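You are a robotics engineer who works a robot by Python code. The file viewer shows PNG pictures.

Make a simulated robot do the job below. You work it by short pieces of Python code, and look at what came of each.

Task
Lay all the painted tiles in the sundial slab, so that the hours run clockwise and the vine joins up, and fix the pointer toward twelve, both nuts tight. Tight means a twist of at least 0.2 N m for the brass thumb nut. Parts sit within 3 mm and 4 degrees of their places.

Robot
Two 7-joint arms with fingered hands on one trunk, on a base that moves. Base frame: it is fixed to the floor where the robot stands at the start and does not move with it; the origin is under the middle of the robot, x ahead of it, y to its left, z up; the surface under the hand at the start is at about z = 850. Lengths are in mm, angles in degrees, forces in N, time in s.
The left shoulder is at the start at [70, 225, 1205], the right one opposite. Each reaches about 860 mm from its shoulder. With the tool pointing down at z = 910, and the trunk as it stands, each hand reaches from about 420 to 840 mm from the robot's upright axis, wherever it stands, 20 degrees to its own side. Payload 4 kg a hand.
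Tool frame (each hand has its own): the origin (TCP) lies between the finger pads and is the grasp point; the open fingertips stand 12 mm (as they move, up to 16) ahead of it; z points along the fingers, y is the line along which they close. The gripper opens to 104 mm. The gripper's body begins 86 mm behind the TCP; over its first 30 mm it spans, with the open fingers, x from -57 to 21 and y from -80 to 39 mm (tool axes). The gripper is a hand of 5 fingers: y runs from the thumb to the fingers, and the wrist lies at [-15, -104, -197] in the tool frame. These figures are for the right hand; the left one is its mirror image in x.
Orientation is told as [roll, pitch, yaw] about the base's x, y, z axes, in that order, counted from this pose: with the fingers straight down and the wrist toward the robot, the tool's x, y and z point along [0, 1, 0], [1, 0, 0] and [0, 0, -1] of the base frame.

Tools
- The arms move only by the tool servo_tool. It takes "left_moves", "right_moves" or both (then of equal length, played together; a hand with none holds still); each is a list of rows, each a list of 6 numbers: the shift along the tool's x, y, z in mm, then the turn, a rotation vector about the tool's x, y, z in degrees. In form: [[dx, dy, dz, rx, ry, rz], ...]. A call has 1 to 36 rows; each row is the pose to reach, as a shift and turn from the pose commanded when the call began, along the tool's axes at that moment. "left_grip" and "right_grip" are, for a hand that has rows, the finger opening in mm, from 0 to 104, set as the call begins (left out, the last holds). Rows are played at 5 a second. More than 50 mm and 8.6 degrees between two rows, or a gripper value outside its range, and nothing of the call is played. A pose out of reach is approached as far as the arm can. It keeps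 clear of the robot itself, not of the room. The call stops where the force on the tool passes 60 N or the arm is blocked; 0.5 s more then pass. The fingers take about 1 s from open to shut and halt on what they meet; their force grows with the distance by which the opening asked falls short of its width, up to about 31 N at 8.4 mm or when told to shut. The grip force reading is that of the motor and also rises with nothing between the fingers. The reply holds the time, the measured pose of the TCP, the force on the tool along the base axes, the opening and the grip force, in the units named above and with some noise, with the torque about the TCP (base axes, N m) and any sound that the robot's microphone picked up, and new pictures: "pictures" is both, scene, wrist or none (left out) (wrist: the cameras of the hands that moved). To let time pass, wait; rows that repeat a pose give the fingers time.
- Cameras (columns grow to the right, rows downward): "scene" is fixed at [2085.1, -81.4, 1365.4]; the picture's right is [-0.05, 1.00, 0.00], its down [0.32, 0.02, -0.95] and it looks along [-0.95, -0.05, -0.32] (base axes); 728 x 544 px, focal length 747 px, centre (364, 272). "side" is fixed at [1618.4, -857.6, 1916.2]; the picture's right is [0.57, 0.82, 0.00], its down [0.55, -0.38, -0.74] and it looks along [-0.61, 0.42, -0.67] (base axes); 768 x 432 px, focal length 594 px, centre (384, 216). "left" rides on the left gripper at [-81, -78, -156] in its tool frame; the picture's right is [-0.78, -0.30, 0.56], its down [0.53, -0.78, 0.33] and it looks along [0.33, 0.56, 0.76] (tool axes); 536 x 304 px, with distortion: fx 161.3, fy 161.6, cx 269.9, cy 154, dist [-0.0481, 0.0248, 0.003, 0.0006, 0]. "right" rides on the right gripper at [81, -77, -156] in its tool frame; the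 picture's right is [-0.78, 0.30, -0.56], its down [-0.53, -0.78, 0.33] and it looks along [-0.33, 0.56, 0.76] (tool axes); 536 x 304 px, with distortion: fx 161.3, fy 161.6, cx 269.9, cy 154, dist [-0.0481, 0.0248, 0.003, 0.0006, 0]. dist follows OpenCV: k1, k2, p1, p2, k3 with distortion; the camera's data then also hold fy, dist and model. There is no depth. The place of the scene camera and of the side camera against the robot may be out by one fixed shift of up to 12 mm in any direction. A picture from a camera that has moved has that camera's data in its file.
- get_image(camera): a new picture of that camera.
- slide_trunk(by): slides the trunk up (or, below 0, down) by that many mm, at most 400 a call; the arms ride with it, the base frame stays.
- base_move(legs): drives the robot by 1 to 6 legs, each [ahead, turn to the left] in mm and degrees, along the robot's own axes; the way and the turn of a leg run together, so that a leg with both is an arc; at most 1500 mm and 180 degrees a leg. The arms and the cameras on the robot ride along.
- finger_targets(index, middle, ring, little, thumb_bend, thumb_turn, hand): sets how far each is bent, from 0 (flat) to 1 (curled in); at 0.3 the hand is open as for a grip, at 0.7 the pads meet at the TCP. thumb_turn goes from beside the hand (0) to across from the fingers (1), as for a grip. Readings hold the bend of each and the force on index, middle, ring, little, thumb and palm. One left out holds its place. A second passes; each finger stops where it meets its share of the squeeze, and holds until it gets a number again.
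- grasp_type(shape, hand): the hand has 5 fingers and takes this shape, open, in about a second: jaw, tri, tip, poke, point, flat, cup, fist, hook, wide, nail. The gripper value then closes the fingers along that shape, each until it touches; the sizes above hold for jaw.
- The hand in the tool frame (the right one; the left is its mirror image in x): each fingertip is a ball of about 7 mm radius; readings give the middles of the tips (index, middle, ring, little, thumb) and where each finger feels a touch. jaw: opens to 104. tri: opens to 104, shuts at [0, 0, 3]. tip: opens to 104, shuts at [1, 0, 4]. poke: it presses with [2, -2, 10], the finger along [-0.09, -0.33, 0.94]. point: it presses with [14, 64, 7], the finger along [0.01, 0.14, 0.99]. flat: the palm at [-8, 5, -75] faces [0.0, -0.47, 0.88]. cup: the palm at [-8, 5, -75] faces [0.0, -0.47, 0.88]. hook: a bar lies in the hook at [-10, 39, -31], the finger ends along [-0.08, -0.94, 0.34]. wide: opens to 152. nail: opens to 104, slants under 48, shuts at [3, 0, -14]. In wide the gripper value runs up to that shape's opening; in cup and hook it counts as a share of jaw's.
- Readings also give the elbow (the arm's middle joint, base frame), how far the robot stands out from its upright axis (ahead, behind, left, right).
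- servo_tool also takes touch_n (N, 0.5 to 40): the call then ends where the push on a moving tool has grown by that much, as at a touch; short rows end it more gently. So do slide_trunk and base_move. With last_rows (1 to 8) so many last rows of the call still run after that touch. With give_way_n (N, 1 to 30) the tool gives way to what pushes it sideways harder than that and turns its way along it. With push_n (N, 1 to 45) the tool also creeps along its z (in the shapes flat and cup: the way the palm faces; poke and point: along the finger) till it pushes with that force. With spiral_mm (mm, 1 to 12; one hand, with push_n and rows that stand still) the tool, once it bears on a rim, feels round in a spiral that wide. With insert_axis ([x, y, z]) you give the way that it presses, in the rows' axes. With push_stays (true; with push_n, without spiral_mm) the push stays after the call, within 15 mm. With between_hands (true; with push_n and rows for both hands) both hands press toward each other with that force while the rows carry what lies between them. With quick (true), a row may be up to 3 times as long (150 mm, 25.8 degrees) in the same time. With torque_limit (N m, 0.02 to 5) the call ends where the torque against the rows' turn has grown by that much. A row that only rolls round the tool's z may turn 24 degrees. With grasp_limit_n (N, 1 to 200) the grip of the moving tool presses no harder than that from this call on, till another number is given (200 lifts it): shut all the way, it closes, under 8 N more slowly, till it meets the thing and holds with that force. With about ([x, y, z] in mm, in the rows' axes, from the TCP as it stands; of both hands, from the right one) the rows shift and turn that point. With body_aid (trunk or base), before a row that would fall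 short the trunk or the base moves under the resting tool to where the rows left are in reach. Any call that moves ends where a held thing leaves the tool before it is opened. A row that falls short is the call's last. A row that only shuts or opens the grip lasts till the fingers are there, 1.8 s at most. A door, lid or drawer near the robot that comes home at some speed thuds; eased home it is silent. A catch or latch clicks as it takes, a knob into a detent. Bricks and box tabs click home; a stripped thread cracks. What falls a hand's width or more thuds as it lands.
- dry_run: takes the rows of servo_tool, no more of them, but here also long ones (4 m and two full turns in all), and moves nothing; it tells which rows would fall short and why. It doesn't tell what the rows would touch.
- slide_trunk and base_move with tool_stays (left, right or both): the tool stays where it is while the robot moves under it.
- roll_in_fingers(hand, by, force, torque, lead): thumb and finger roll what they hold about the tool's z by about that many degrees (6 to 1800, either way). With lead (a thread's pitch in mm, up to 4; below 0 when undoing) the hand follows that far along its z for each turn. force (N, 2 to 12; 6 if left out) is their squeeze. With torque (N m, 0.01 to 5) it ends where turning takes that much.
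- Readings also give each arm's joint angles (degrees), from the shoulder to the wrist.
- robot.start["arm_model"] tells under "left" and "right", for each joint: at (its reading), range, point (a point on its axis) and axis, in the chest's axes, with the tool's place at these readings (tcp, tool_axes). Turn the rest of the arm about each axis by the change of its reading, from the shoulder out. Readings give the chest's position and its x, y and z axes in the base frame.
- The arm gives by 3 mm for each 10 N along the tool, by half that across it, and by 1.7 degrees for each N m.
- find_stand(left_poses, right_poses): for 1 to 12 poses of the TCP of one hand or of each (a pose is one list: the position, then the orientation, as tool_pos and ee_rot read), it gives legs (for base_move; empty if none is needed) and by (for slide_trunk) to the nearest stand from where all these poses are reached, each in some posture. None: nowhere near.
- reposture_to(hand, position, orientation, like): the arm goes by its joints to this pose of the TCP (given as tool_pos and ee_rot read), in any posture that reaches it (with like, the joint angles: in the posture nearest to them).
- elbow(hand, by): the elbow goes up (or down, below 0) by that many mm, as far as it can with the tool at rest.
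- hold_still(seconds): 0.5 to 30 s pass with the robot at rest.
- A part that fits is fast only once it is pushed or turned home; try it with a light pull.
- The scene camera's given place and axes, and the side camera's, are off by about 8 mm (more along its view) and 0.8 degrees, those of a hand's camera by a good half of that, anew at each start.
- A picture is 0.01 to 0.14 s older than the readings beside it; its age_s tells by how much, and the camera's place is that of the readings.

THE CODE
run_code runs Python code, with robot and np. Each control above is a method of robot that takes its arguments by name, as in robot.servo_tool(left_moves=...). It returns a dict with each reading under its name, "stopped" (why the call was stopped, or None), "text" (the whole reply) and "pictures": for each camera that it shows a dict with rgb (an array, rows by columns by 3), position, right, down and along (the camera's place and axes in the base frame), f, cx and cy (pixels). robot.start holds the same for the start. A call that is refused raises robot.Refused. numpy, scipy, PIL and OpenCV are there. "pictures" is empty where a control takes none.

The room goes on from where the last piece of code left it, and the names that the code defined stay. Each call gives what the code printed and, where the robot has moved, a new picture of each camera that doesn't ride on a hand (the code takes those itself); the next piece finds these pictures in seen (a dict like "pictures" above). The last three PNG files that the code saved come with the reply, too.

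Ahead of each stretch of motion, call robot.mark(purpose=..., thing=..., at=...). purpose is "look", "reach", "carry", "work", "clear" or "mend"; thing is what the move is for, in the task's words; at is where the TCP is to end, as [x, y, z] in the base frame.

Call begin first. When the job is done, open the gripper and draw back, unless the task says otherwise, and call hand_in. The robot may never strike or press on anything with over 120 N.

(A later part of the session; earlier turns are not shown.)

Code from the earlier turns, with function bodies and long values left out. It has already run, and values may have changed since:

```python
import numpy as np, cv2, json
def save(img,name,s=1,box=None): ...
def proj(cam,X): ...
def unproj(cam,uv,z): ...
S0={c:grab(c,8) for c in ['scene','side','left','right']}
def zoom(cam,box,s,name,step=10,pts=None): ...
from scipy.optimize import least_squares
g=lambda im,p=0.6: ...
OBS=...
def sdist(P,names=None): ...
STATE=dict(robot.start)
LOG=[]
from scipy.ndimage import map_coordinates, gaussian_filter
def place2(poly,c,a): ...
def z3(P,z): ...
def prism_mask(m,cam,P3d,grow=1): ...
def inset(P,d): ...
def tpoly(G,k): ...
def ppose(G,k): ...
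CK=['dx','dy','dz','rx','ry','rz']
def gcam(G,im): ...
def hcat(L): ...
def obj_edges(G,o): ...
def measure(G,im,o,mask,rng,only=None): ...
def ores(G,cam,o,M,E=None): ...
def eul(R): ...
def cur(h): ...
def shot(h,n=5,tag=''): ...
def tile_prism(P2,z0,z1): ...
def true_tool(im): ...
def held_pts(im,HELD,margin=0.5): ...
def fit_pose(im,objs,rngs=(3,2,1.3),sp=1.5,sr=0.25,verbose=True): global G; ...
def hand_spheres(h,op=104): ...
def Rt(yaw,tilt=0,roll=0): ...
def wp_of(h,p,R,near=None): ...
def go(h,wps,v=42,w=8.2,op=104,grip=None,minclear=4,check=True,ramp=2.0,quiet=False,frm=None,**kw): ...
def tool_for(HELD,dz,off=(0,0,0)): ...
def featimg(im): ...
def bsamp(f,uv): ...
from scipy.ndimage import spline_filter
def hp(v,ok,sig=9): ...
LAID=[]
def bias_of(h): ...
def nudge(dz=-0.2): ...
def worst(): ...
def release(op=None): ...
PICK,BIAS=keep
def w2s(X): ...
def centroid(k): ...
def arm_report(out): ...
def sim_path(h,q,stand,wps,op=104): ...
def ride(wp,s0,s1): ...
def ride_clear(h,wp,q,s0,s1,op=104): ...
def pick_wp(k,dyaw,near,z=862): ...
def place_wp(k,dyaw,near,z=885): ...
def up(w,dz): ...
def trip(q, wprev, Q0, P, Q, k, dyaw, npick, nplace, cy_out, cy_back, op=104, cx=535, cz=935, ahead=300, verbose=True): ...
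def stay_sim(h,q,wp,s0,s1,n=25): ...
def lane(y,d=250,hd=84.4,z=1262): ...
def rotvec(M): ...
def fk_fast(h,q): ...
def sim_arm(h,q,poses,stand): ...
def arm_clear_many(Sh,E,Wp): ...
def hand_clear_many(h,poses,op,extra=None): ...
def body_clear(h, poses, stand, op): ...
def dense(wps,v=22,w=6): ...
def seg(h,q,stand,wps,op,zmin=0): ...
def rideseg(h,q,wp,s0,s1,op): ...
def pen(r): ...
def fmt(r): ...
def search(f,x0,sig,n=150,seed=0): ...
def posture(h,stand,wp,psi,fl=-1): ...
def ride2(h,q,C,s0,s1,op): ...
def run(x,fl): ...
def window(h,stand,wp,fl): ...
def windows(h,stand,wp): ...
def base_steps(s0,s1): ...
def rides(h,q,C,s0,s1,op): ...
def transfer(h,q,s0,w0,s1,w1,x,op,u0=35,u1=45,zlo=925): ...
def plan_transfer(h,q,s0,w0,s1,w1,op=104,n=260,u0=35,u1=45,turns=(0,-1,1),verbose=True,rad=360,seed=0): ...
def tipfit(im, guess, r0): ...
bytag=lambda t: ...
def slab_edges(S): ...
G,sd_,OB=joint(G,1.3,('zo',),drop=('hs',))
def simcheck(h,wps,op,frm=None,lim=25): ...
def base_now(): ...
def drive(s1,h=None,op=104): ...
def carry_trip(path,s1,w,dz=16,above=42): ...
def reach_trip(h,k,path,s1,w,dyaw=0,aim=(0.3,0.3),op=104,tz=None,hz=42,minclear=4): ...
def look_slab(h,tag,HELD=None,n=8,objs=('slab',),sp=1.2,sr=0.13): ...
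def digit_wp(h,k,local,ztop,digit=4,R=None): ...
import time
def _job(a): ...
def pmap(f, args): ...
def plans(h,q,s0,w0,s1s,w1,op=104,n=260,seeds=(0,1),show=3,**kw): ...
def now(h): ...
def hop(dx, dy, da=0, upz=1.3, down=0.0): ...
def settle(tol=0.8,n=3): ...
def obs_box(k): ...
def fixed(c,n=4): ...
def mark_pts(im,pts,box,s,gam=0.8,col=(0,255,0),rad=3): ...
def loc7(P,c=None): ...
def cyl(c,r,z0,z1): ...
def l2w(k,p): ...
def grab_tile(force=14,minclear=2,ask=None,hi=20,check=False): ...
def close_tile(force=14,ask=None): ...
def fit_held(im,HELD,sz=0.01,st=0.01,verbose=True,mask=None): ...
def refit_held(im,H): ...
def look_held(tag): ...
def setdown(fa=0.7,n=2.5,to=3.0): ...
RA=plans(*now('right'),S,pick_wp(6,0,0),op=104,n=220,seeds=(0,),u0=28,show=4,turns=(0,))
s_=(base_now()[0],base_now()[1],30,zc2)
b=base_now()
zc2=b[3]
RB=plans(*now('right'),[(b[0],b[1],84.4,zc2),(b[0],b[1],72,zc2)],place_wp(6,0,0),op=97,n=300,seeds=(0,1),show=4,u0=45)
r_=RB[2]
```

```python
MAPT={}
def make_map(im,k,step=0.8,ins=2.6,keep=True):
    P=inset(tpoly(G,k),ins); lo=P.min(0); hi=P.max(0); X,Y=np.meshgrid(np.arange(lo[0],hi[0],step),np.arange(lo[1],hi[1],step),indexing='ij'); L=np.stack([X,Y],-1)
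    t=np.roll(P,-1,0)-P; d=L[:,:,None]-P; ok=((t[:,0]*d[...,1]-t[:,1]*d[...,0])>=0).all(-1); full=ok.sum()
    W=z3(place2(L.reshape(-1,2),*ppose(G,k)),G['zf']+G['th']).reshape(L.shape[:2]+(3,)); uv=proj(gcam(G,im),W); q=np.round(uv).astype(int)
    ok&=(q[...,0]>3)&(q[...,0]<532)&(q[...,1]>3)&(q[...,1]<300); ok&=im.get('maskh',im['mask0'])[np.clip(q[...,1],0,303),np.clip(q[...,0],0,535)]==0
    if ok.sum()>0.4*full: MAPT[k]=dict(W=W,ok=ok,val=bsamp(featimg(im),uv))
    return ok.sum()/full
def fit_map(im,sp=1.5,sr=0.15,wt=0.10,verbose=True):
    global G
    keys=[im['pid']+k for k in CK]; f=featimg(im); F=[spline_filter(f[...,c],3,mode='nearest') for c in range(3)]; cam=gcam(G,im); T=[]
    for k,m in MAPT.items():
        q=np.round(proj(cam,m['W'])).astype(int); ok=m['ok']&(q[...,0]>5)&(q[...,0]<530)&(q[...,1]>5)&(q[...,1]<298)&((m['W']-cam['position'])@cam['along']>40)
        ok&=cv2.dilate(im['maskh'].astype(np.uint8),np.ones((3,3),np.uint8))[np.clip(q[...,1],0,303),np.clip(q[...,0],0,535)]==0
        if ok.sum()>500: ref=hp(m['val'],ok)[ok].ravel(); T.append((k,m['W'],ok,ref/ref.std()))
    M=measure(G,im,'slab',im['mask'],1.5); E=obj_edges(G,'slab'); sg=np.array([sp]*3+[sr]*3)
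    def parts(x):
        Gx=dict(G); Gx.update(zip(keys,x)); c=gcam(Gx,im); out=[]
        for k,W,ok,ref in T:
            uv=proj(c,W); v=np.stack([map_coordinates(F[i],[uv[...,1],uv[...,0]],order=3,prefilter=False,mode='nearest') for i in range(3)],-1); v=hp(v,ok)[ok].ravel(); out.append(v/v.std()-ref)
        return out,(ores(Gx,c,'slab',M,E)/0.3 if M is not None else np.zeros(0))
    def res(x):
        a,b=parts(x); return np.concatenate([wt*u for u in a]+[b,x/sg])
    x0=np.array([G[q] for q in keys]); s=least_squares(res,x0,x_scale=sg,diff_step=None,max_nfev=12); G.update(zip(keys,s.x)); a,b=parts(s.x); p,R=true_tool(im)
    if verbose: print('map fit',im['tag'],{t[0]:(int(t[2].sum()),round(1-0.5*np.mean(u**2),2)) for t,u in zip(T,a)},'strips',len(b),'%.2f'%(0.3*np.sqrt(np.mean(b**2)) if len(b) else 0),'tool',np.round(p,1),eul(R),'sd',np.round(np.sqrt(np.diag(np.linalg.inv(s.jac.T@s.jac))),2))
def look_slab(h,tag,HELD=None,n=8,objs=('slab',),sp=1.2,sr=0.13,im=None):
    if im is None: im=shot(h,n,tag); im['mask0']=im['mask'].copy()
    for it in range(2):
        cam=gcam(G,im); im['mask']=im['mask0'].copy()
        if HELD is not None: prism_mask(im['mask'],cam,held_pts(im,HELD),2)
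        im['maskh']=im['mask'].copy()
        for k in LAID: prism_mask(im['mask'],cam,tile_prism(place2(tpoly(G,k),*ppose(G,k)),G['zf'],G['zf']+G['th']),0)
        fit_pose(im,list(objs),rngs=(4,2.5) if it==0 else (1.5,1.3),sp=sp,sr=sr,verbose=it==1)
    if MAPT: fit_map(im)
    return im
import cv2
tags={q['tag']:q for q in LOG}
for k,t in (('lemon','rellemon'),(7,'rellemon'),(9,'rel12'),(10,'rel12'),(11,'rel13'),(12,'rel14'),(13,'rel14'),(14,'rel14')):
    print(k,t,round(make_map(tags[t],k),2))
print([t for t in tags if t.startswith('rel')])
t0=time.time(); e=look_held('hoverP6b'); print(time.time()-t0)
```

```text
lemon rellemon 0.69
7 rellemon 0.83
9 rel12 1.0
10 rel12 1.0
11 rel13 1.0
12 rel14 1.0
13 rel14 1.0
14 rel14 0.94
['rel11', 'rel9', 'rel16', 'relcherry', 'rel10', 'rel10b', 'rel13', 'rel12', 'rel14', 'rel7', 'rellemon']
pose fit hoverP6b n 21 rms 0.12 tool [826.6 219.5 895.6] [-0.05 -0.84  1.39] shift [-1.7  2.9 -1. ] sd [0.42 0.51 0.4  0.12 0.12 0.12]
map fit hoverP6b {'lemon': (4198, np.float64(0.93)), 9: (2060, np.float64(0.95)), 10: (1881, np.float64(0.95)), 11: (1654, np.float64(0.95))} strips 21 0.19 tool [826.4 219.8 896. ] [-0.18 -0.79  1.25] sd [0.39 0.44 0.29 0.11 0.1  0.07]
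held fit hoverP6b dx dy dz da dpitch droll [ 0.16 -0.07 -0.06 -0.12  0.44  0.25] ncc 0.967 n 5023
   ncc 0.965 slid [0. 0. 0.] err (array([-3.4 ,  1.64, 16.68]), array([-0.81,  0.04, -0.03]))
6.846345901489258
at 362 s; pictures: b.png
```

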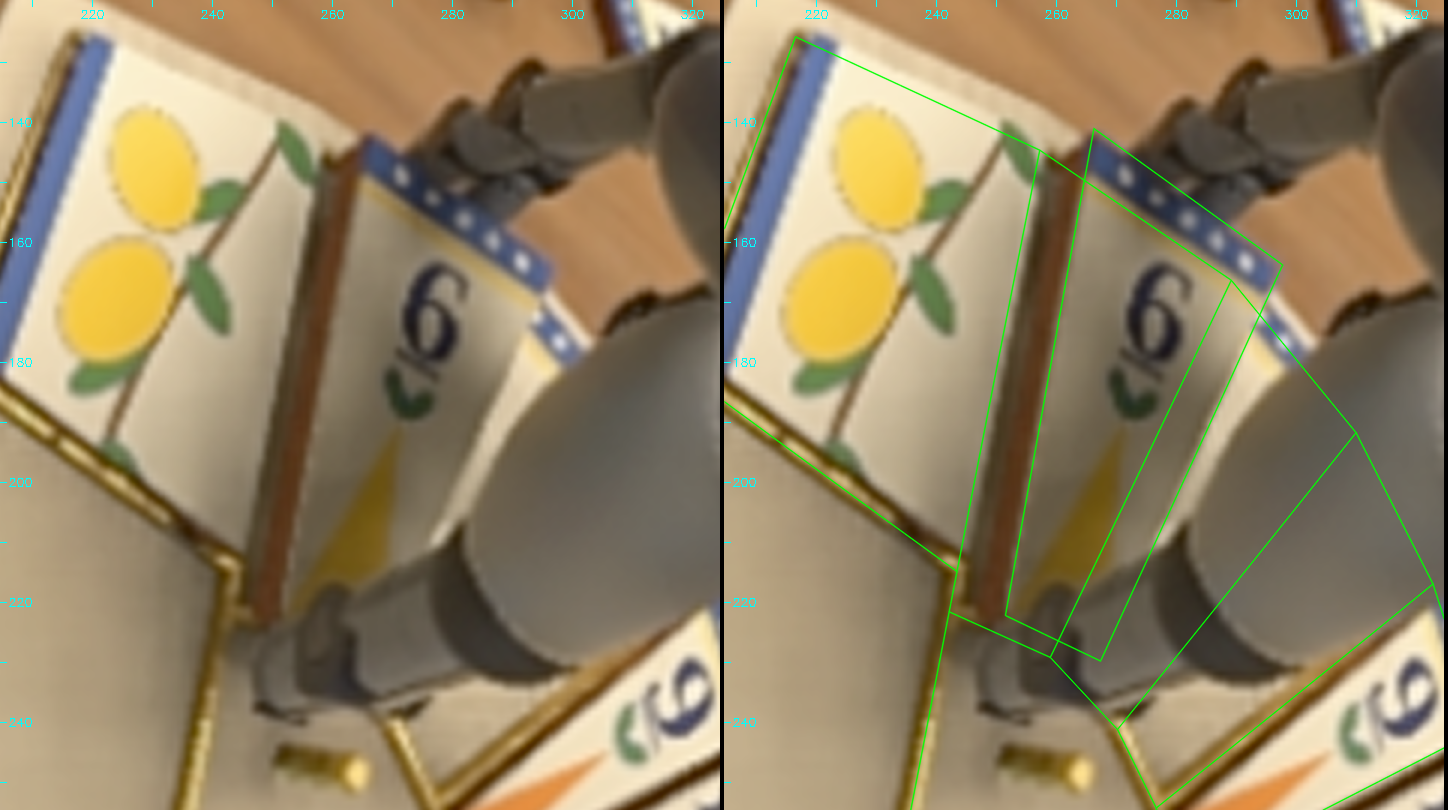

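```python
def lower(to=2.5,n=2.5):
    h,k,H=PICK['h'],PICK['k'],PICK['H']; b=bias_of(h); z0=PICK['e'][0][2]
    r=go(h,[wp_of(h,*tool_for(H,z0-1.5,b)),wp_of(h,*tool_for(H,to,b))],v=2.6,ramp=1,frm=true_tool(PICK['im']),op=PICK['op']-7,touch_n=n,check=False,minclear=-3)
    return look_held(f'touchP{k}')
lower(); print(worst(),STATE['right_touch'])
```

```text
rows 8 clear (7.9, 'stud1', 0.0) t 363.5  | [831.  217.3 883.4] yaw 362.4 read [832.0, 217.6, 883.6] F [1.3, -0.6, -1.2] gap 92.3 ff [8.9, 4.8, 12.8] q [  54   78  -95   84 -140   59  -62] elb [ 716  -33 1285] 
pose fit touchP6 n 19 rms 0.12 tool [830.2 219.2 882.6] [ 0.01 -0.89  2.42] shift [-0.8  1.9 -0.8] sd [0.4  0.46 0.34 0.12 0.12 0.11]
map fit touchP6 {'lemon': (3958, np.float64(0.94)), 9: (2321, np.float64(0.95)), 10: (1881, np.float64(0.95)), 11: (1543, np.float64(0.95))} strips 19 0.20 tool [829.9 219.2 882.8] [-0.1  -0.85  2.29] sd [0.36 0.42 0.29 0.12 0.1  0.07]
   ncc 0.969 slid [-0.1  0.2  0. ] err (array([0.39, 0.84, 3.48]), array([ 0.74, -0.02,  0.04]))
1.6075516738941042 [[8.6, 48.9, 1.5], [-9.8, 49.4, 4.9], None, None, [0.2, -48.5, -0.3]]
at 364 s; pictures: scene, side, b.png
```

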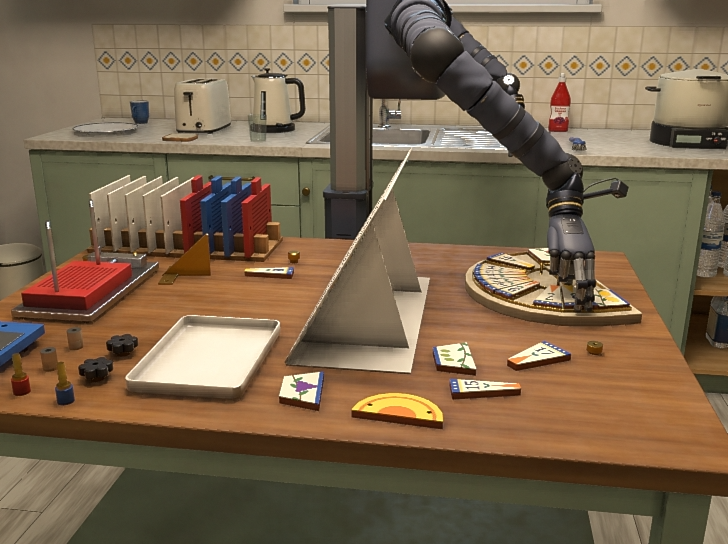

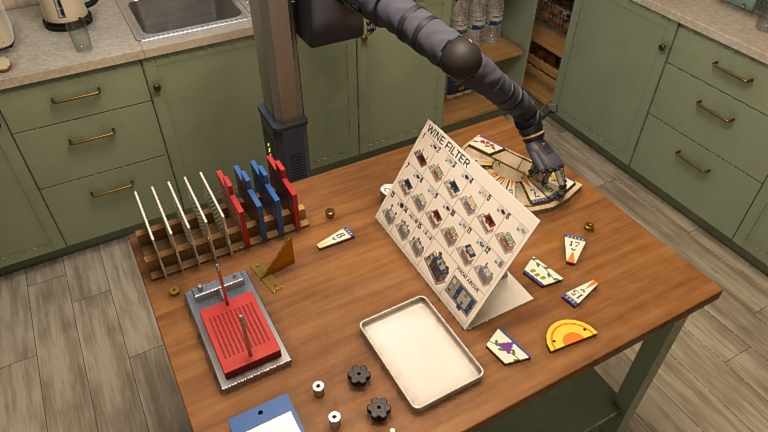

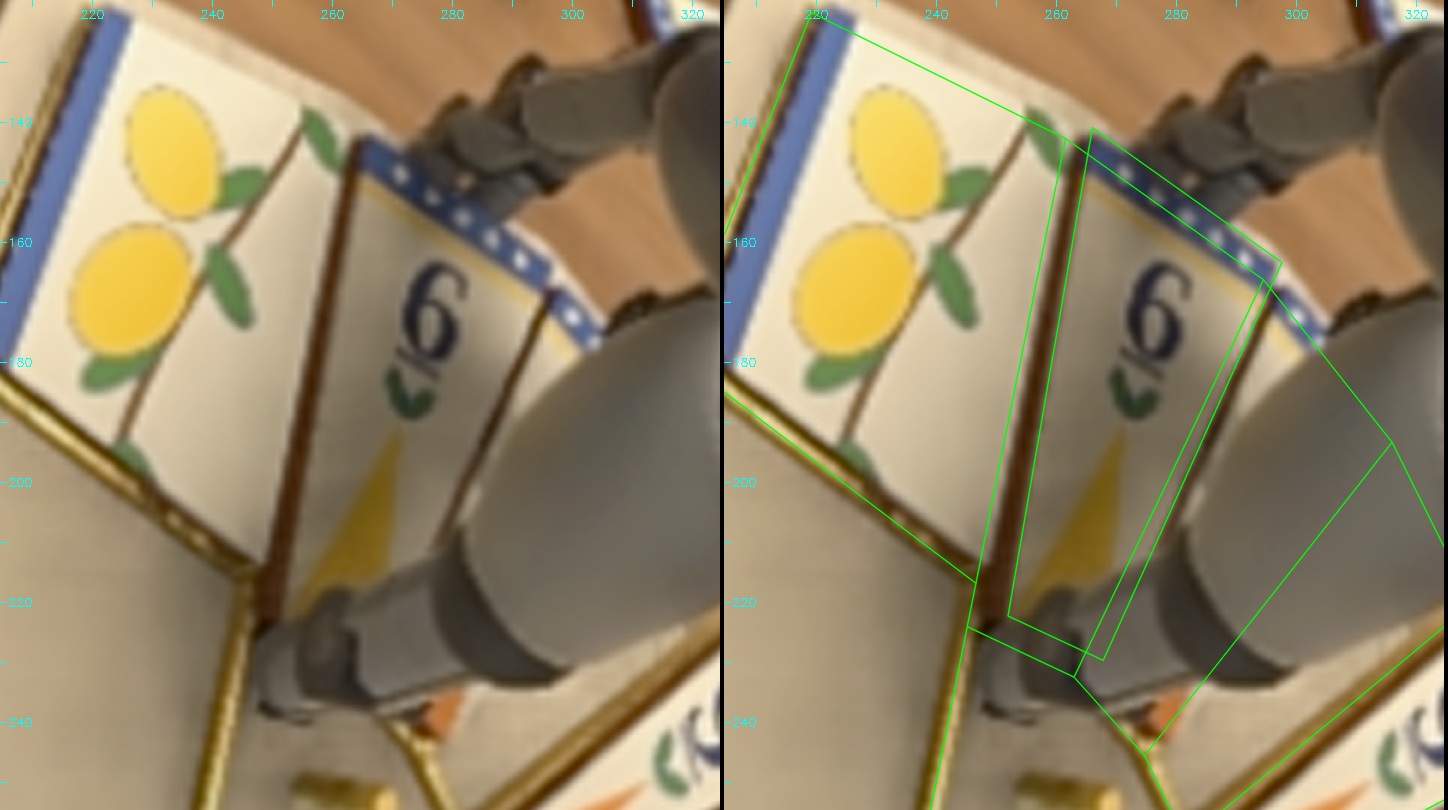

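```python
im=release(); print(make_map(im,6))
```

```text
t 365.6  | [831.  217.3 883.4] yaw 362.4 read [831.9, 217.5, 883.6] F [-0.7, 0.1, -0.6] gap 102.0 ff [0.0, 0.0, 0.0] q [  54   78  -95   85 -140   59  -62] elb [ 716  -33 1285] 
pose fit rel6 n 19 rms 0.10 tool [830.2 219.1 882.6] [ 0.03 -0.88  2.42] shift [-0.8  1.9 -0.8] sd [0.4  0.45 0.32 0.12 0.12 0.11]
map fit rel6 {'lemon': (4198, np.float64(0.94)), 9: (2302, np.float64(0.95)), 10: (1881, np.float64(0.95)), 11: (1558, np.float64(0.95))} strips 19 0.18 tool [829.9 219.1 882.9] [-0.1  -0.85  2.28] sd [0.36 0.41 0.28 0.12 0.1  0.07]
held fit rel6 dx dy dz da dpitch droll [ 0.46  0.7   0.74  0.38  0.12 -0.31] ncc 0.970 n 5901
laid 6 (array([0.46, 0.7 , 0.74]), array([ 0.38,  0.12, -0.31]))
0.8826649692340335
at 366 s; pictures: scene, side, c.png
```

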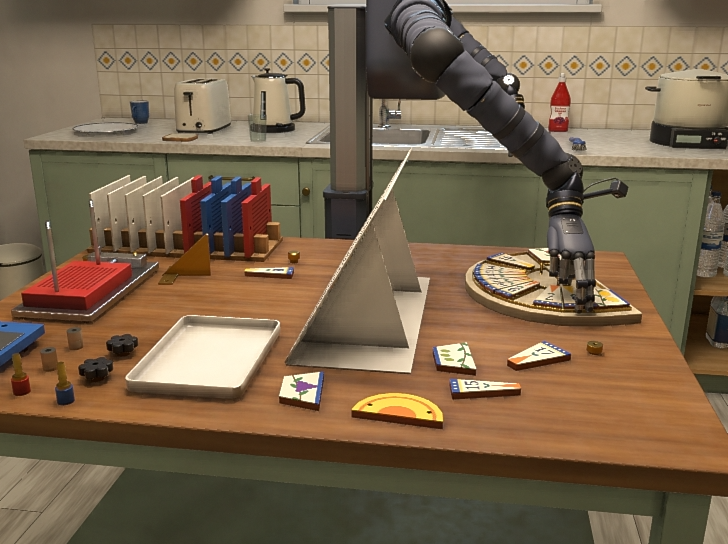

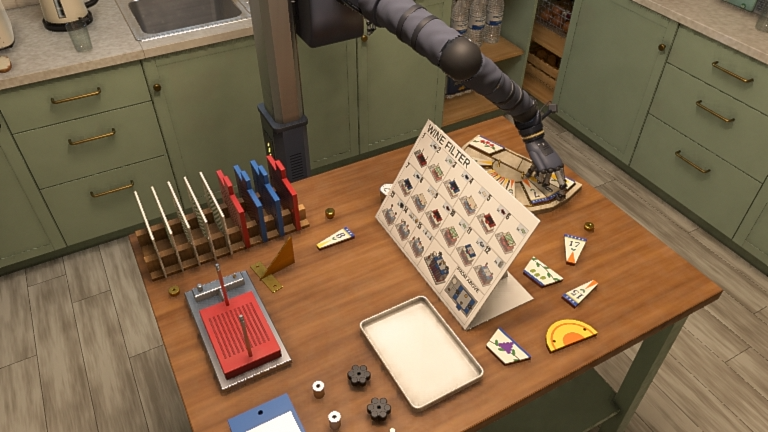

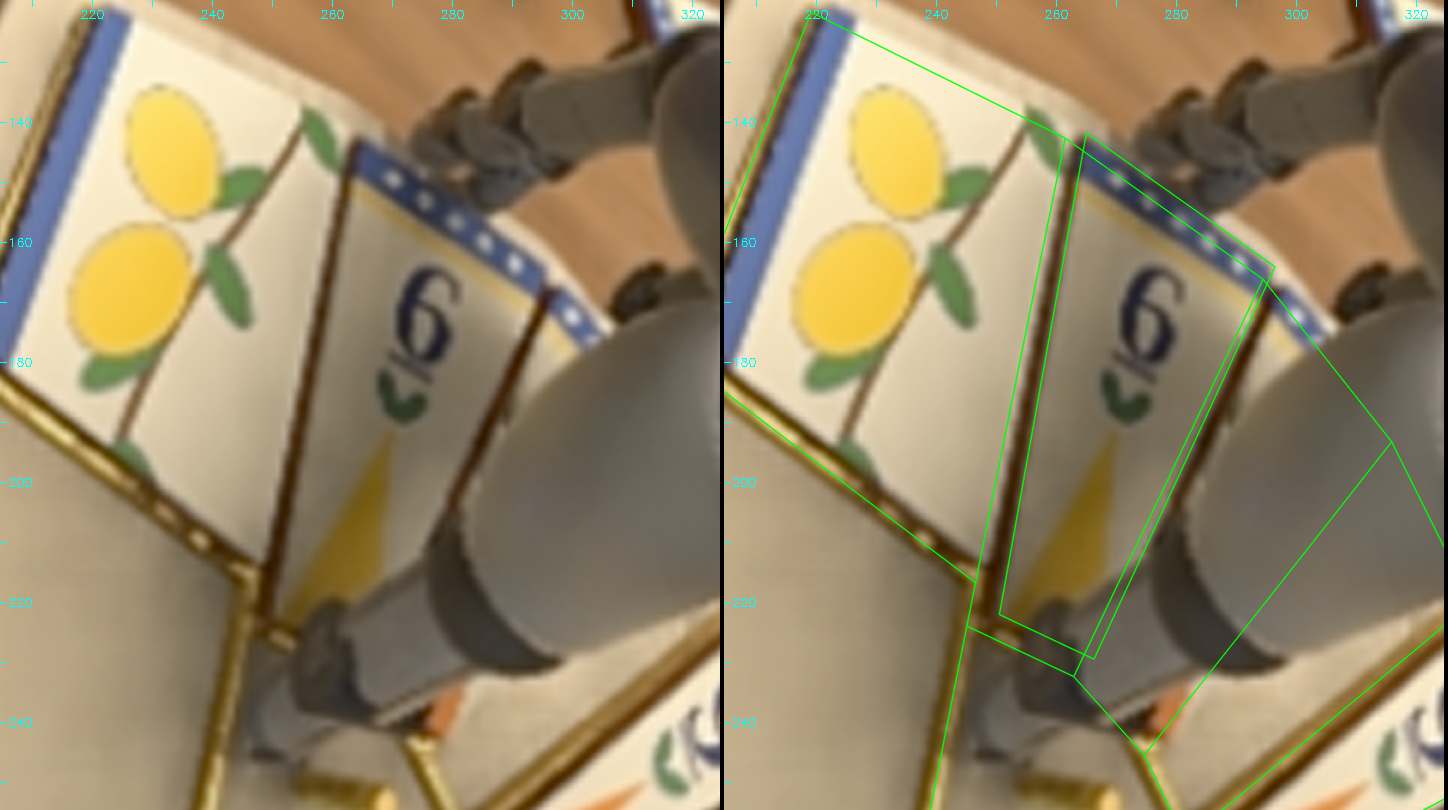

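```python
w=pick_wp(8,0,0); S_=hand_spheres('right',104); P=w[0]+S_[:,:3]@Rt(w[1]).T
D={k:(v-S_[:,3]) for k,v in sdist(P).items()}
for k in sorted(D,key=lambda k:D[k].min())[:4]: i=D[k].argmin(); print(k,round(D[k].min(),1),S_[i],np.round(P[i]))
b=base_now(); zc2=b[3]; t0=time.time()
S=[(b[0],b[1],28,zc2),(b[0],b[1],42,zc2),lane(-190,hd=45,z=zc2),lane(-190,hd=30,z=zc2)]
RA=plans(*now('right'),S,pick_wp(8,0,0),op=104,n=220,seeds=(0,),u0=30,show=4)
print(time.time()-t0)
```

```text
ptr 8.0 [ -15.  -75. -158.   36.] [ 684. -433. 1020.]
rack 10.0 [  84.  -82. -164.   21.] [ 585. -442. 1026.]
racktab 45.9 [  84.  -82. -164.   21.] [ 585. -442. 1026.]
cap 50.2 [ 11.  46. -62.  11.] [ 656. -313.  924.]
[161, -119, 28, 1336] cost 58 yaw 362->91 [630, 44, 994, 274, 357, 147, 1035, 205, 578, -224, 974, 126]
    m15(J6) arm 73 card hand 15 stud1 body 90 err 1 dq 7 n 19 q [65, 67, -85, 131, -74, 64, 113]
    m90(J0) arm 70 card hand 67 card body 99 err 0 dq 0 n 7 q [65, 67, -85, 131, -74, 64, 113]
    m23(J4) arm 59 rack hand 28 ptr body 110 err 1 dq 5 n 11 q [46, 85, -98, 88, -28, 35, 68]
[161, -119, 42, 1336] cost 60 yaw 362->91 [673, 76, 970, 284, 342, 129, 1009, 188, 548, -217, 988, 137]
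    m15(J4) arm 73 card hand 15 stud1 body 94 err 1 dq 10 n 20 q [59, 71, -88, 137, -89, 50, 132]
    m90(J0) arm 55 card hand 71 card body 99 err 0 dq 0 n 5 q [59, 71, -88, 137, -89, 50, 132]
    m14(J4) arm 59 rack hand 29 ptr body 94 err 1 dq 7 n 13 q [75, 100, -139, 90, -6, 35, 46]
[155, -190, 45, 1336] cost 61 yaw 362->91 [735, 118, 965, 275, 380, 123, 991, 174, 523, -197, 994, 136]
    m14(J6) arm 73 card hand 15 stud1 body 115 err 1 dq 12 n 22 q [53, 81, -89, 138, -94, 40, 135]
    m90(J0) arm 55 card hand 65 card body 99 err 0 dq 0 n 6 q [53, 81, -89, 138, -94, 40, 135]
    m15(J4) arm 59 rack hand 29 rack body 117 err 1 dq 8 n 11 q [76, 98, -138, 96, -7, 26, 51]
[155, -190, 30, 1336] cost 62 yaw 362->91 [652, 53, 973, 288, 312, 165, 1006, 185, 592, -239, 965, 125]
    m16(J6) arm 73 card hand 15 stud1 body 86 err 1 dq 9 n 20 q [61, 63, -88, 132, -93, 50, 141]
    m90(J0) arm 55 card hand 76 card body 99 err 0 dq 0 n 8 q [61, 63, -88, 132, -93, 50, 141]
    m21(J4) arm 59 rack hand 27 ptr body 102 err 1 dq 6 n 11 q [43, 82, -91, 94, -40, 28, 83]
68.50161647796631
at 366 s; pictures: none, as the robot has not moved
```

```python
r_=RA[0]
im=reach_trip('right',8,r_['path'],r_['s'],r_['w'],dyaw=0,aim=(0,0.5),op=104,hz=42)
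sc=fixed('scene'); sd=fixed('side'); p,R=cur('right'); C=p+R@np.array([84,-82,-164.])
pts=[C,C-[0,0,42]]
save(hcat([mark_pts(sc,pts,(150,130,310,290),4.4),mark_pts(sd,pts,(200,110,360,270),4.4)]),'b.png')
```

```text
rows 22 clear (5.5, 'stud1', 0.0) t 370.5  | [ 357.9  148.2 1033. ] yaw 204.7 read [356.2, 150.1, 1033.4] F [0.3, 0.6, -0.8] gap 102.0 ff [0.0, 0.0, 0.1] q [ 67  67 -87 130 -74  63 113] elb [ 699   31 1280] 
legs [[0, -56.1]] -> [160.7, -118.9, 27.8]  edge dist 252
   sim m23(J4) arm 63 rack hand 77 card body 111 err 1 dq 5 n 9 q [50, 90, -96, 94, -36, 38, 77]
rows 9 clear (17.1, 'ptr', 0.95) t 376.3  | [ 668.4 -361.2  902.4] yaw 91.3 read [666.1, -359.0, 903.5] F [0.4, 0.2, -0.2] gap 102.0 ff [0.0, 0.0, 0.1] q [ 47  90 -92  94 -37  38  78] elb [ 490 -570 1319] 
table 8 [(np.float64(668.79), np.float64(1.11), np.float64(0.1)), (np.float64(-360.7), np.float64(-2.4), np.float64(0.21)), (np.float64(91.31), np.float64(0.13), np.float64(0.21))] n 34 rms 0.10
at 376 s; pictures: scene, side, a.png, b.png
```

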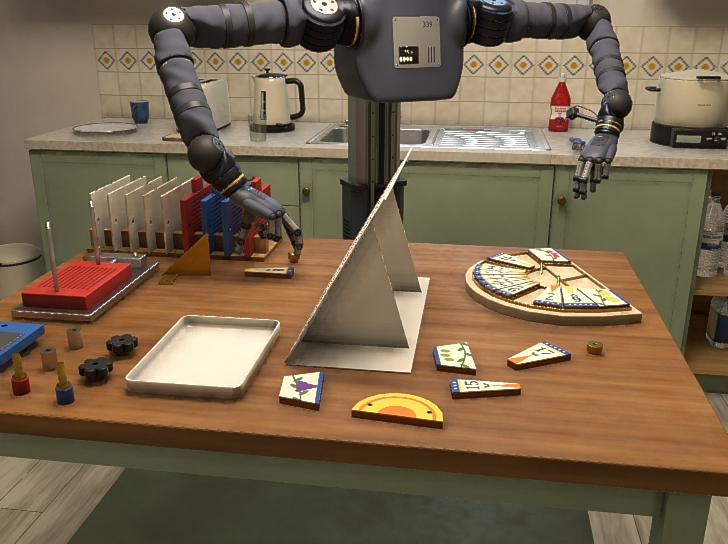

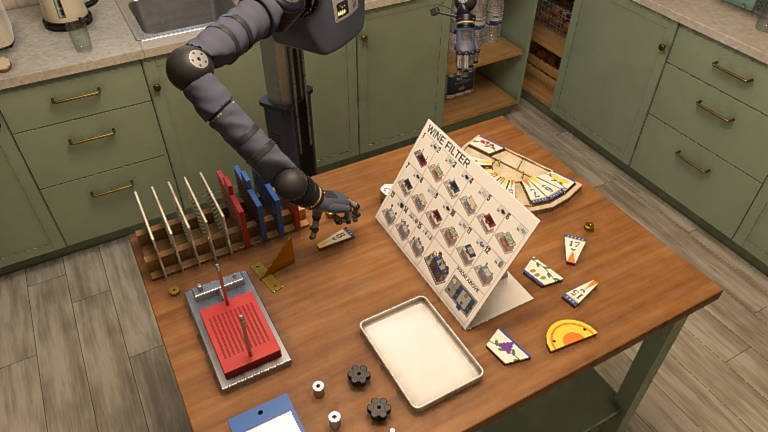

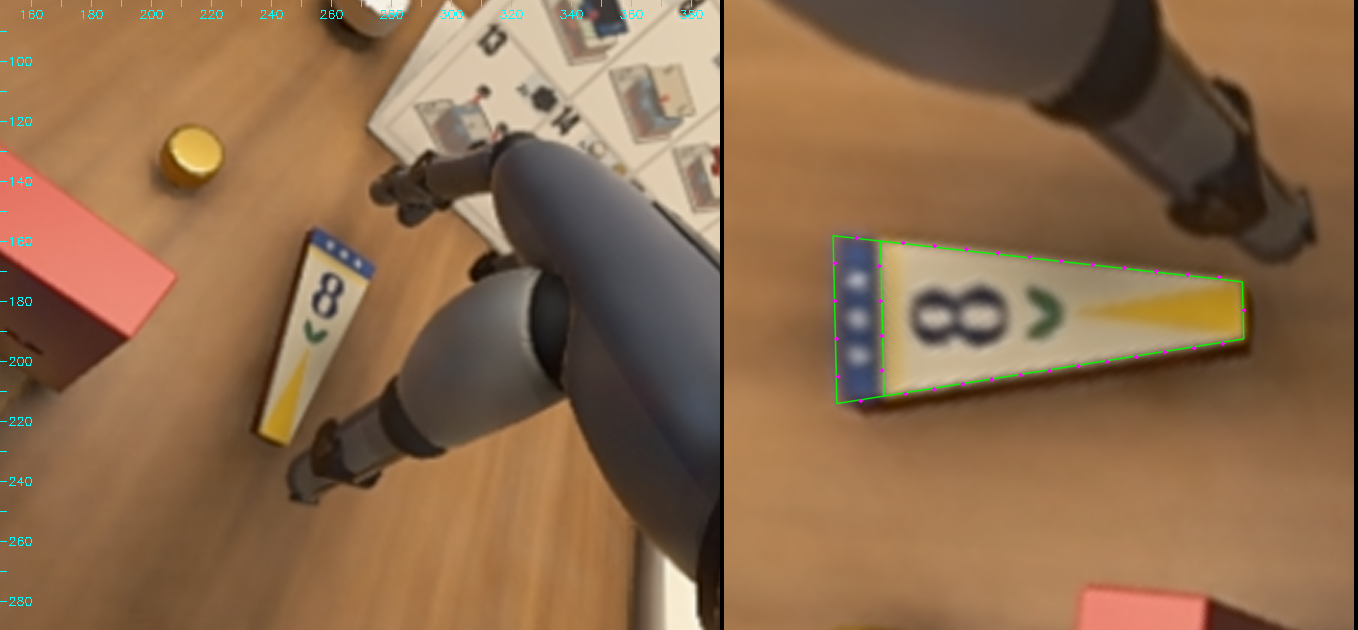

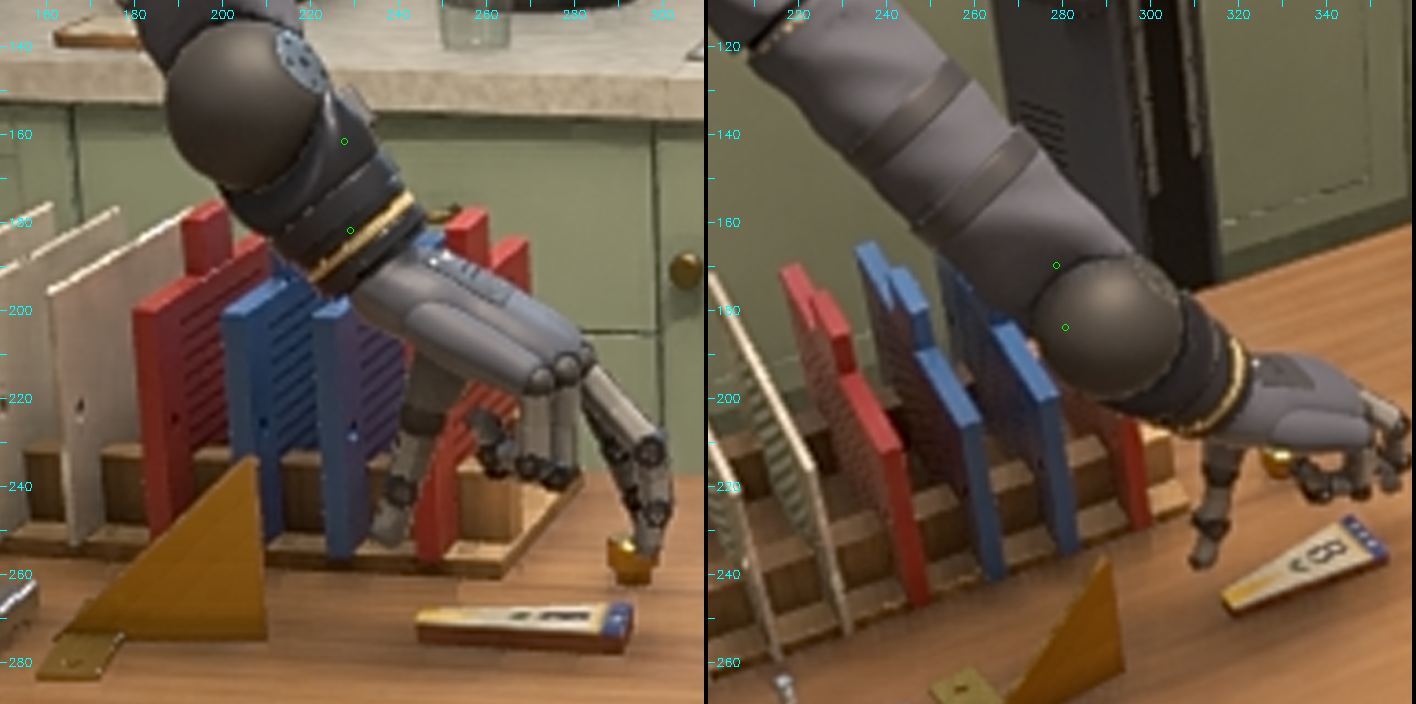

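```python
c=gcam(G,im); s0=dict(S0['side']); s0['cam']='side'; s1=dict(S0['scene']); s1['cam']='scene'
pts=[unproj(c,(208,172),z) for z in (985,995,1005)]+[unproj(c,(193,192),z) for z in (985,995,1005)]
print(np.round(pts), c['position'])
save(hcat([mark_pts(s1,pts,(205,165,285,245),8.5),mark_pts(s0,pts,(245,145,325,225),8.5)]),'b.png')
save(zoom(g(im['rgb'],0.8),(0,0,536,304),2.6,None),'a.png')
```

```text
[[ 593. -417.  985.]
 [ 592. -421.  995.]
 [ 591. -424. 1005.]
 [ 592. -427.  985.]
 [ 591. -430.  995.]
 [ 590. -432. 1005.]] [ 586.14592812 -443.11142378 1057.03461755]
at 376 s; pictures: b.png, a.png
```

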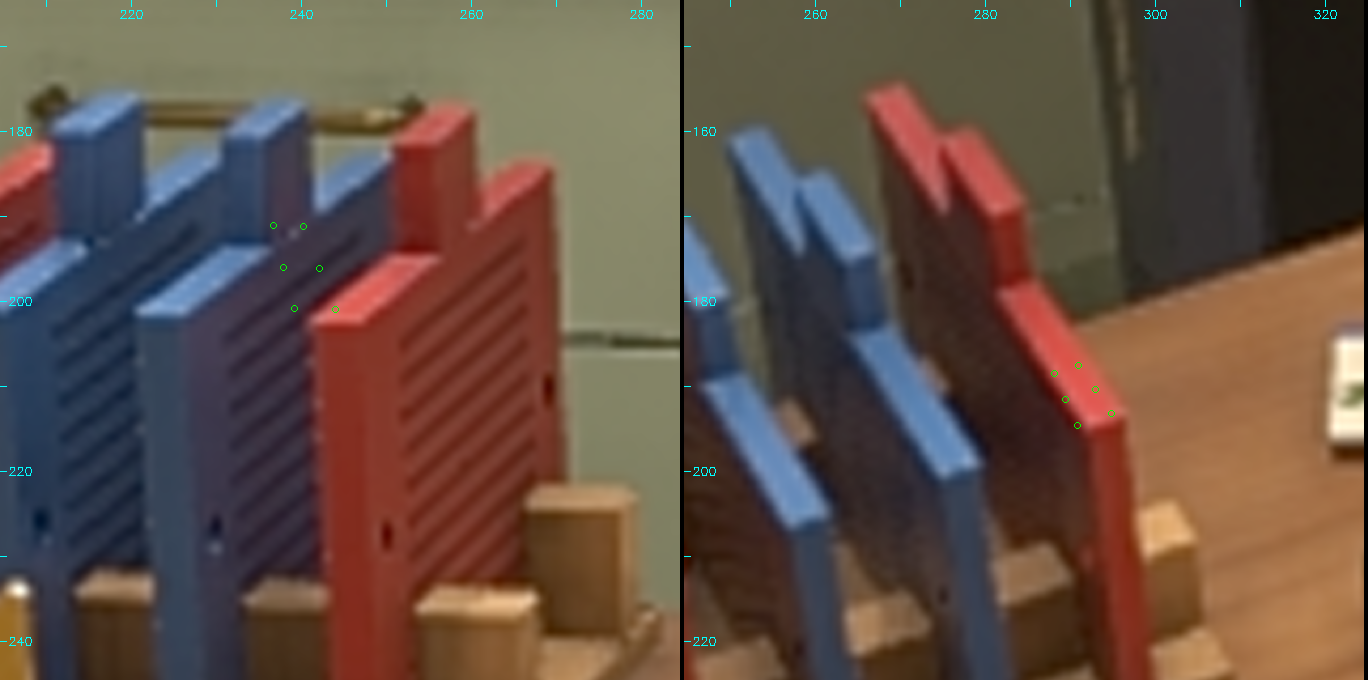

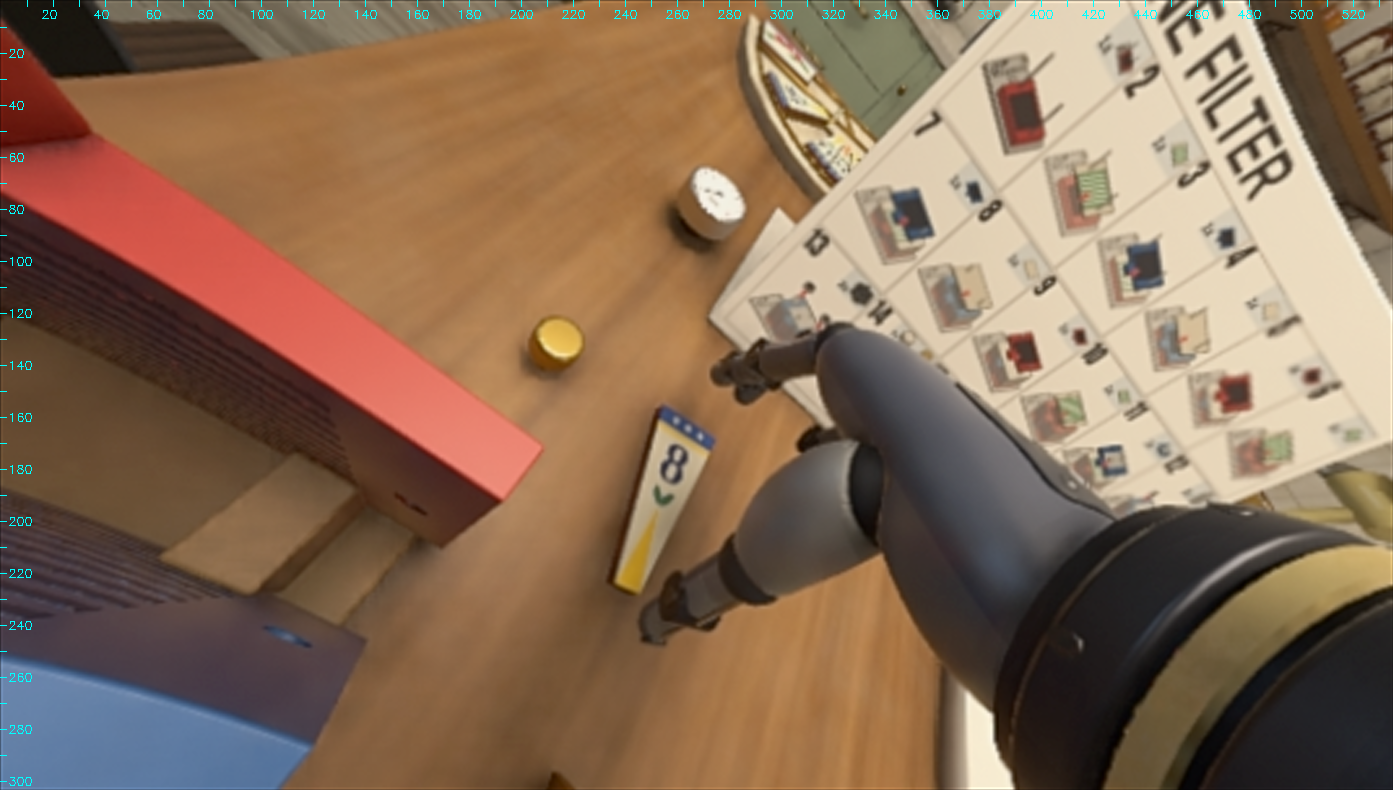

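```python
H=grab_tile(minclear=0)
save(zoom(g(PICK['imc']['rgb'],0.8),(190,110,340,270),5,None),'b.png')
b=base_now(); zc2=b[3]
RB=plans(*now('right'),[(b[0],b[1],84.4,zc2),(b[0],b[1],70,zc2)],place_wp(8,0,0),op=97,n=300,seeds=(0,1),show=4,u0=50)
```

```text
rows 11 clear (2.4, 'ptr', 0.43) t 379.2 stopped in row 11 (right hand): the force on the tool changed by as much as was asked; the | [ 668.9 -360.6  859.2] yaw 91.2 read [666.7, -359.9, 860.3] F [0.1, 1.0, 0.9] gap 102.1 ff [0.0, 0.4, 0.3] q [ 43  84 -93  88 -29  36  69] elb [ 509 -559 1293] 
t 380.1  | [ 667.1 -360.2  860.3] yaw 91.3 read [666.9, -359.8, 859.8] F [-0.1, 0.0, 2.6] gap 93.2 ff [7.5, 4.4, 12.4] q [ 43  84 -93  88 -30  36  69] elb [ 509 -559 1293] 
[[9.6, 48.7, -0.7], [-9.0, 49.5, 4.7], None, None, [0.5, -49.0, -1.6]]
z by pose -1.18 held fit closed8 dx dy dz da dpitch droll [ 1.57  0.83  0.    0.66 -0.    0.  ] ncc 0.979 n 3542
held fit closed8 dx dy dz da dpitch droll [-0.35  0.27  0.48  0.01 -0.    0.  ] ncc 0.982 n 3505
in tool [-0.55  0.74 -1.19]
[161, -119, 84, 1334] cost 30 yaw 91->325 [647, -291, 946, 111, 517, -197, 1022, 155, 600, 143, 928, 270]
    m25(J4) arm 59 rack hand 28 ptr body 116 err 1 dq 5 n 9 q [60, 76, -82, 127, -69, 71, 95]
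    m90(J0) arm 58 card hand 30 card body 99 err 0 dq 0 n 7 q [60, 76, -82, 127, -69, 71, 95]
    m16(J6) arm 74 card hand 90 stud2 body 131 err 1 dq 7 n 14 q [56, 79, -98, 88, -125, 78, -36]
[161, -119, 84, 1334] cost 32 yaw 91->325 [546, -226, 984, 133, 470, -151, 1013, 147, 595, 112, 940, 265]
    m17(J4) arm 59 rack hand 28 rack body 86 err 1 dq 4 n 11 q [57, 71, -82, 135, -80, 61, 115]
    m90(J0) arm 56 card hand 55 card body 99 err 0 dq 0 n 7 q [57, 71, -82, 135, -80, 61, 115]
    m16(J6) arm 73 card hand 26 stud1 body 92 err 1 dq 8 n 15 q [53, 79, -94, 88, -125, 78, -36]
[161, -119, 70, 1334] cost 38 yaw 91->325 [651, -258, 964, 135, 473, -108, 1031, 177, 659, 97, 925, 278]
    m27(J4) arm 59 rack hand 26 card body 90 err 1 dq 5 n 14 q [66, 51, -84, 125, -72, 79, 100]
    m90(J0) arm 67 card hand 65 card body 99 err 0 dq 0 n 5 q [66, 51, -84, 125, -72, 79, 100]
    m12(J6) arm 56 card hand 87 stud2 body 98 err 1 dq 7 n 15 q [68, 58, -104, 78, -125, 82, -41]
[161, -119, 70, 1334] cost 43 yaw 91->325 [663, -284, 949, 114, 494, -169, 1047, 142, 654, 140, 928, 269]
    m17(J4) arm 59 rack hand 28 card body 89 err 1 dq 5 n 11 q [63, 78, -82, 135, -72, 62, 113]
    m90(J0) arm 82 card hand 62 card body 99 err 0 dq 0 n 5 q [63, 78, -82, 135, -72, 62, 113]
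    m11(J6) arm 55 card hand 47 stud2 body 102 err 1 dq 7 n 16 q [68, 58, -105, 78, -125, 82, -40]
at 380 s; pictures: scene, side, b.png
```

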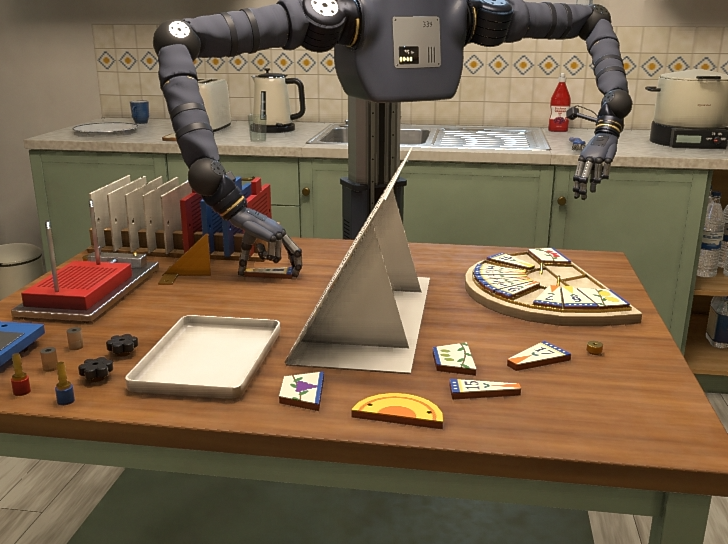

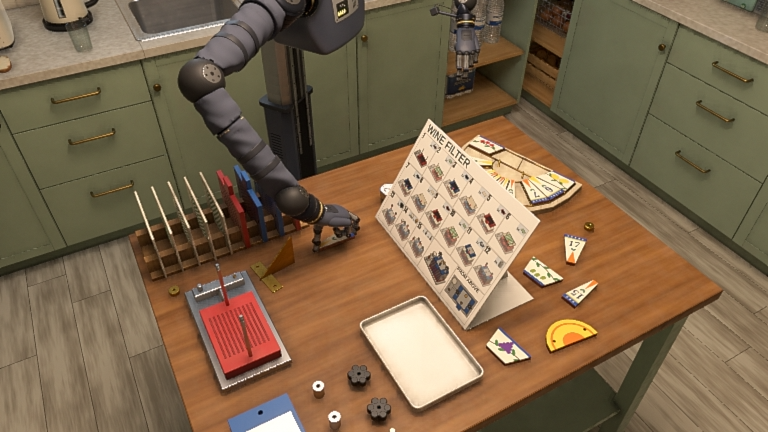

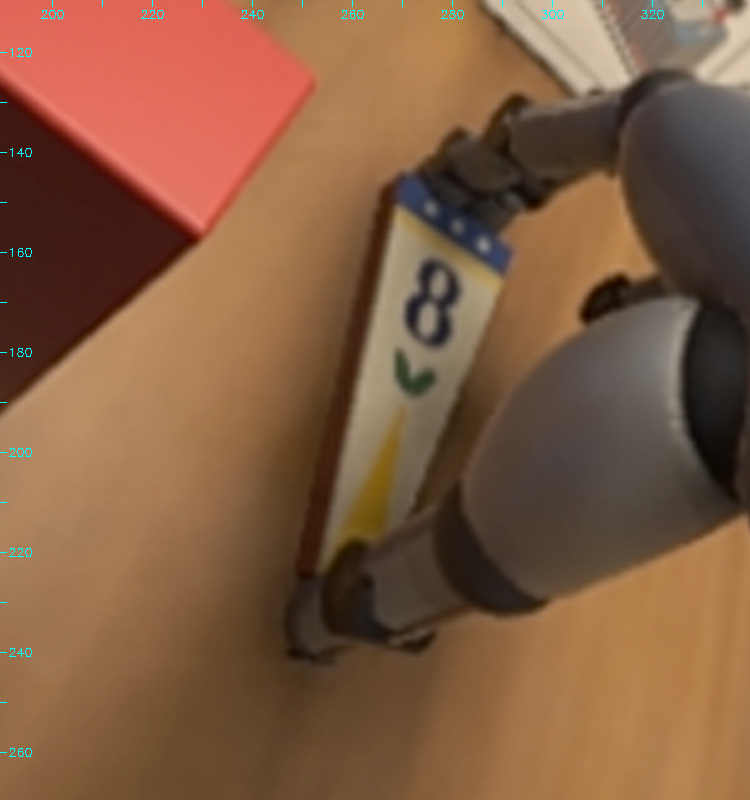

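```python
OBS['ptr']=np.vstack([OBS['ptr'],[0,0,1,-944],[0,0.6,0.8,-(0.6*-477+0.8*944)]])
r_=RB[1]; e=carry_trip(r_['path'],r_['s'],r_['w'])
assert abs(e[0][0])<7 and abs(e[0][1])<7 and 12<e[0][2]<21
lower(); print(worst(),STATE['right_touch'])
```

```text
rows 13 clear (12.9, 'rack', 0.0) t 383.2  | [ 471.8 -151.3 1009.5] yaw 146.6 read [470.4, -150.9, 1011.4] F [0.0, -0.6, -0.5] gap 90.6 ff [9.0, 5.6, 14.4] q [ 58  70 -83 134 -81  61 115] elb [ 566 -503 1263] 
legs [[0, 56.5]] -> [163.8, -120.8, 83.6]  edge dist 248
   sim m16(J6) arm 71 card hand 174 card body 95 err 1 dq 8 n 14 q [56, 79, -95, 88, -125, 80, -36]
rows 18 clear (9.2, 'stud1', 0.95) t 390.9  | [810.3 147.4 897.7] yaw 324.1 read [811.9, 148.2, 898.6] F [0.0, -0.6, -0.5] gap 90.2 ff [8.8, 5.0, 13.6] q [  58   80  -97   89 -124   81  -37] elb [ 714  -44 1286] 
pose fit hoverP8 n 41 rms 0.08 tool [809.3 148.5 897.7] [-3.000e-02 -1.360e+00 -3.592e+01] shift [-1.   1.2 -0. ] sd [0.38 0.43 0.27 0.11 0.11 0.1 ]
map fit hoverP8 {'lemon': (4198, np.float64(0.89)), 7: (3362, np.float64(0.95)), 12: (839, np.float64(0.97)), 13: (1881, np.float64(0.95)), 14: (2209, np.float64(0.95)), 6: (4160, np.float64(0.95))} strips 42 0.10 tool [809.3 148.7 898.2] [ -0.26  -1.43 -36.  ] sd [0.29 0.37 0.19 0.1  0.08 0.05]
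held fit hoverP8 dx dy dz da dpitch droll [-0.17  0.03  0.02  0.46 -0.86  2.05] ncc 0.977 n 3533
   tile tilted in hand by 2.2
   ncc 0.974 slid [ 0.4 -1.6 -0.1] err (array([-2.92, -0.04, 19.25]), array([-0.12, -0.95,  1.69]))
rows 8 clear (11.2, 'stud1', 0.0) t 393.2 stopped in row 8 (right hand): the force on the tool changed by as much as was asked; the  | [813.5 147.1 884. ] yaw 324.2 read [812.6, 146.2, 885.2] F [0.8, 0.0, 0.8] gap 90.7 ff [9.6, 6.0, 13.5] q [  57   78  -97   86 -123   79  -38] elb [ 715  -38 1283] 
pose fit touchP8 n 40 rms 0.10 tool [812.3 147.9 883.5] [ -1.45  -0.78 -35.94] shift [-1.2  0.8 -0.5] sd [0.43 0.43 0.29 0.11 0.11 0.11]
map fit touchP8 {'lemon': (4198, np.float64(0.89)), 7: (3044, np.float64(0.96)), 12: (1196, np.float64(0.96)), 13: (1881, np.float64(0.95)), 14: (2209, np.float64(0.95)), 6: (4160, np.float64(0.95))} strips 40 0.12 tool [812.5 148.  883.4] [ -1.54  -0.8  -35.95] sd [0.28 0.33 0.17 0.1  0.08 0.05]
   ncc 0.981 slid [-0.6 -0.1  0. ] err (array([0.01, 0.77, 4.46]), array([-0.13, -0.29,  0.41]))
1.0267584668165723 [[8.3, 46.9, 2.1], [-9.3, 48.2, 5.1], None, None, [0.5, -48.9, -2.2]]
at 393 s; pictures: scene, side, b.png
```

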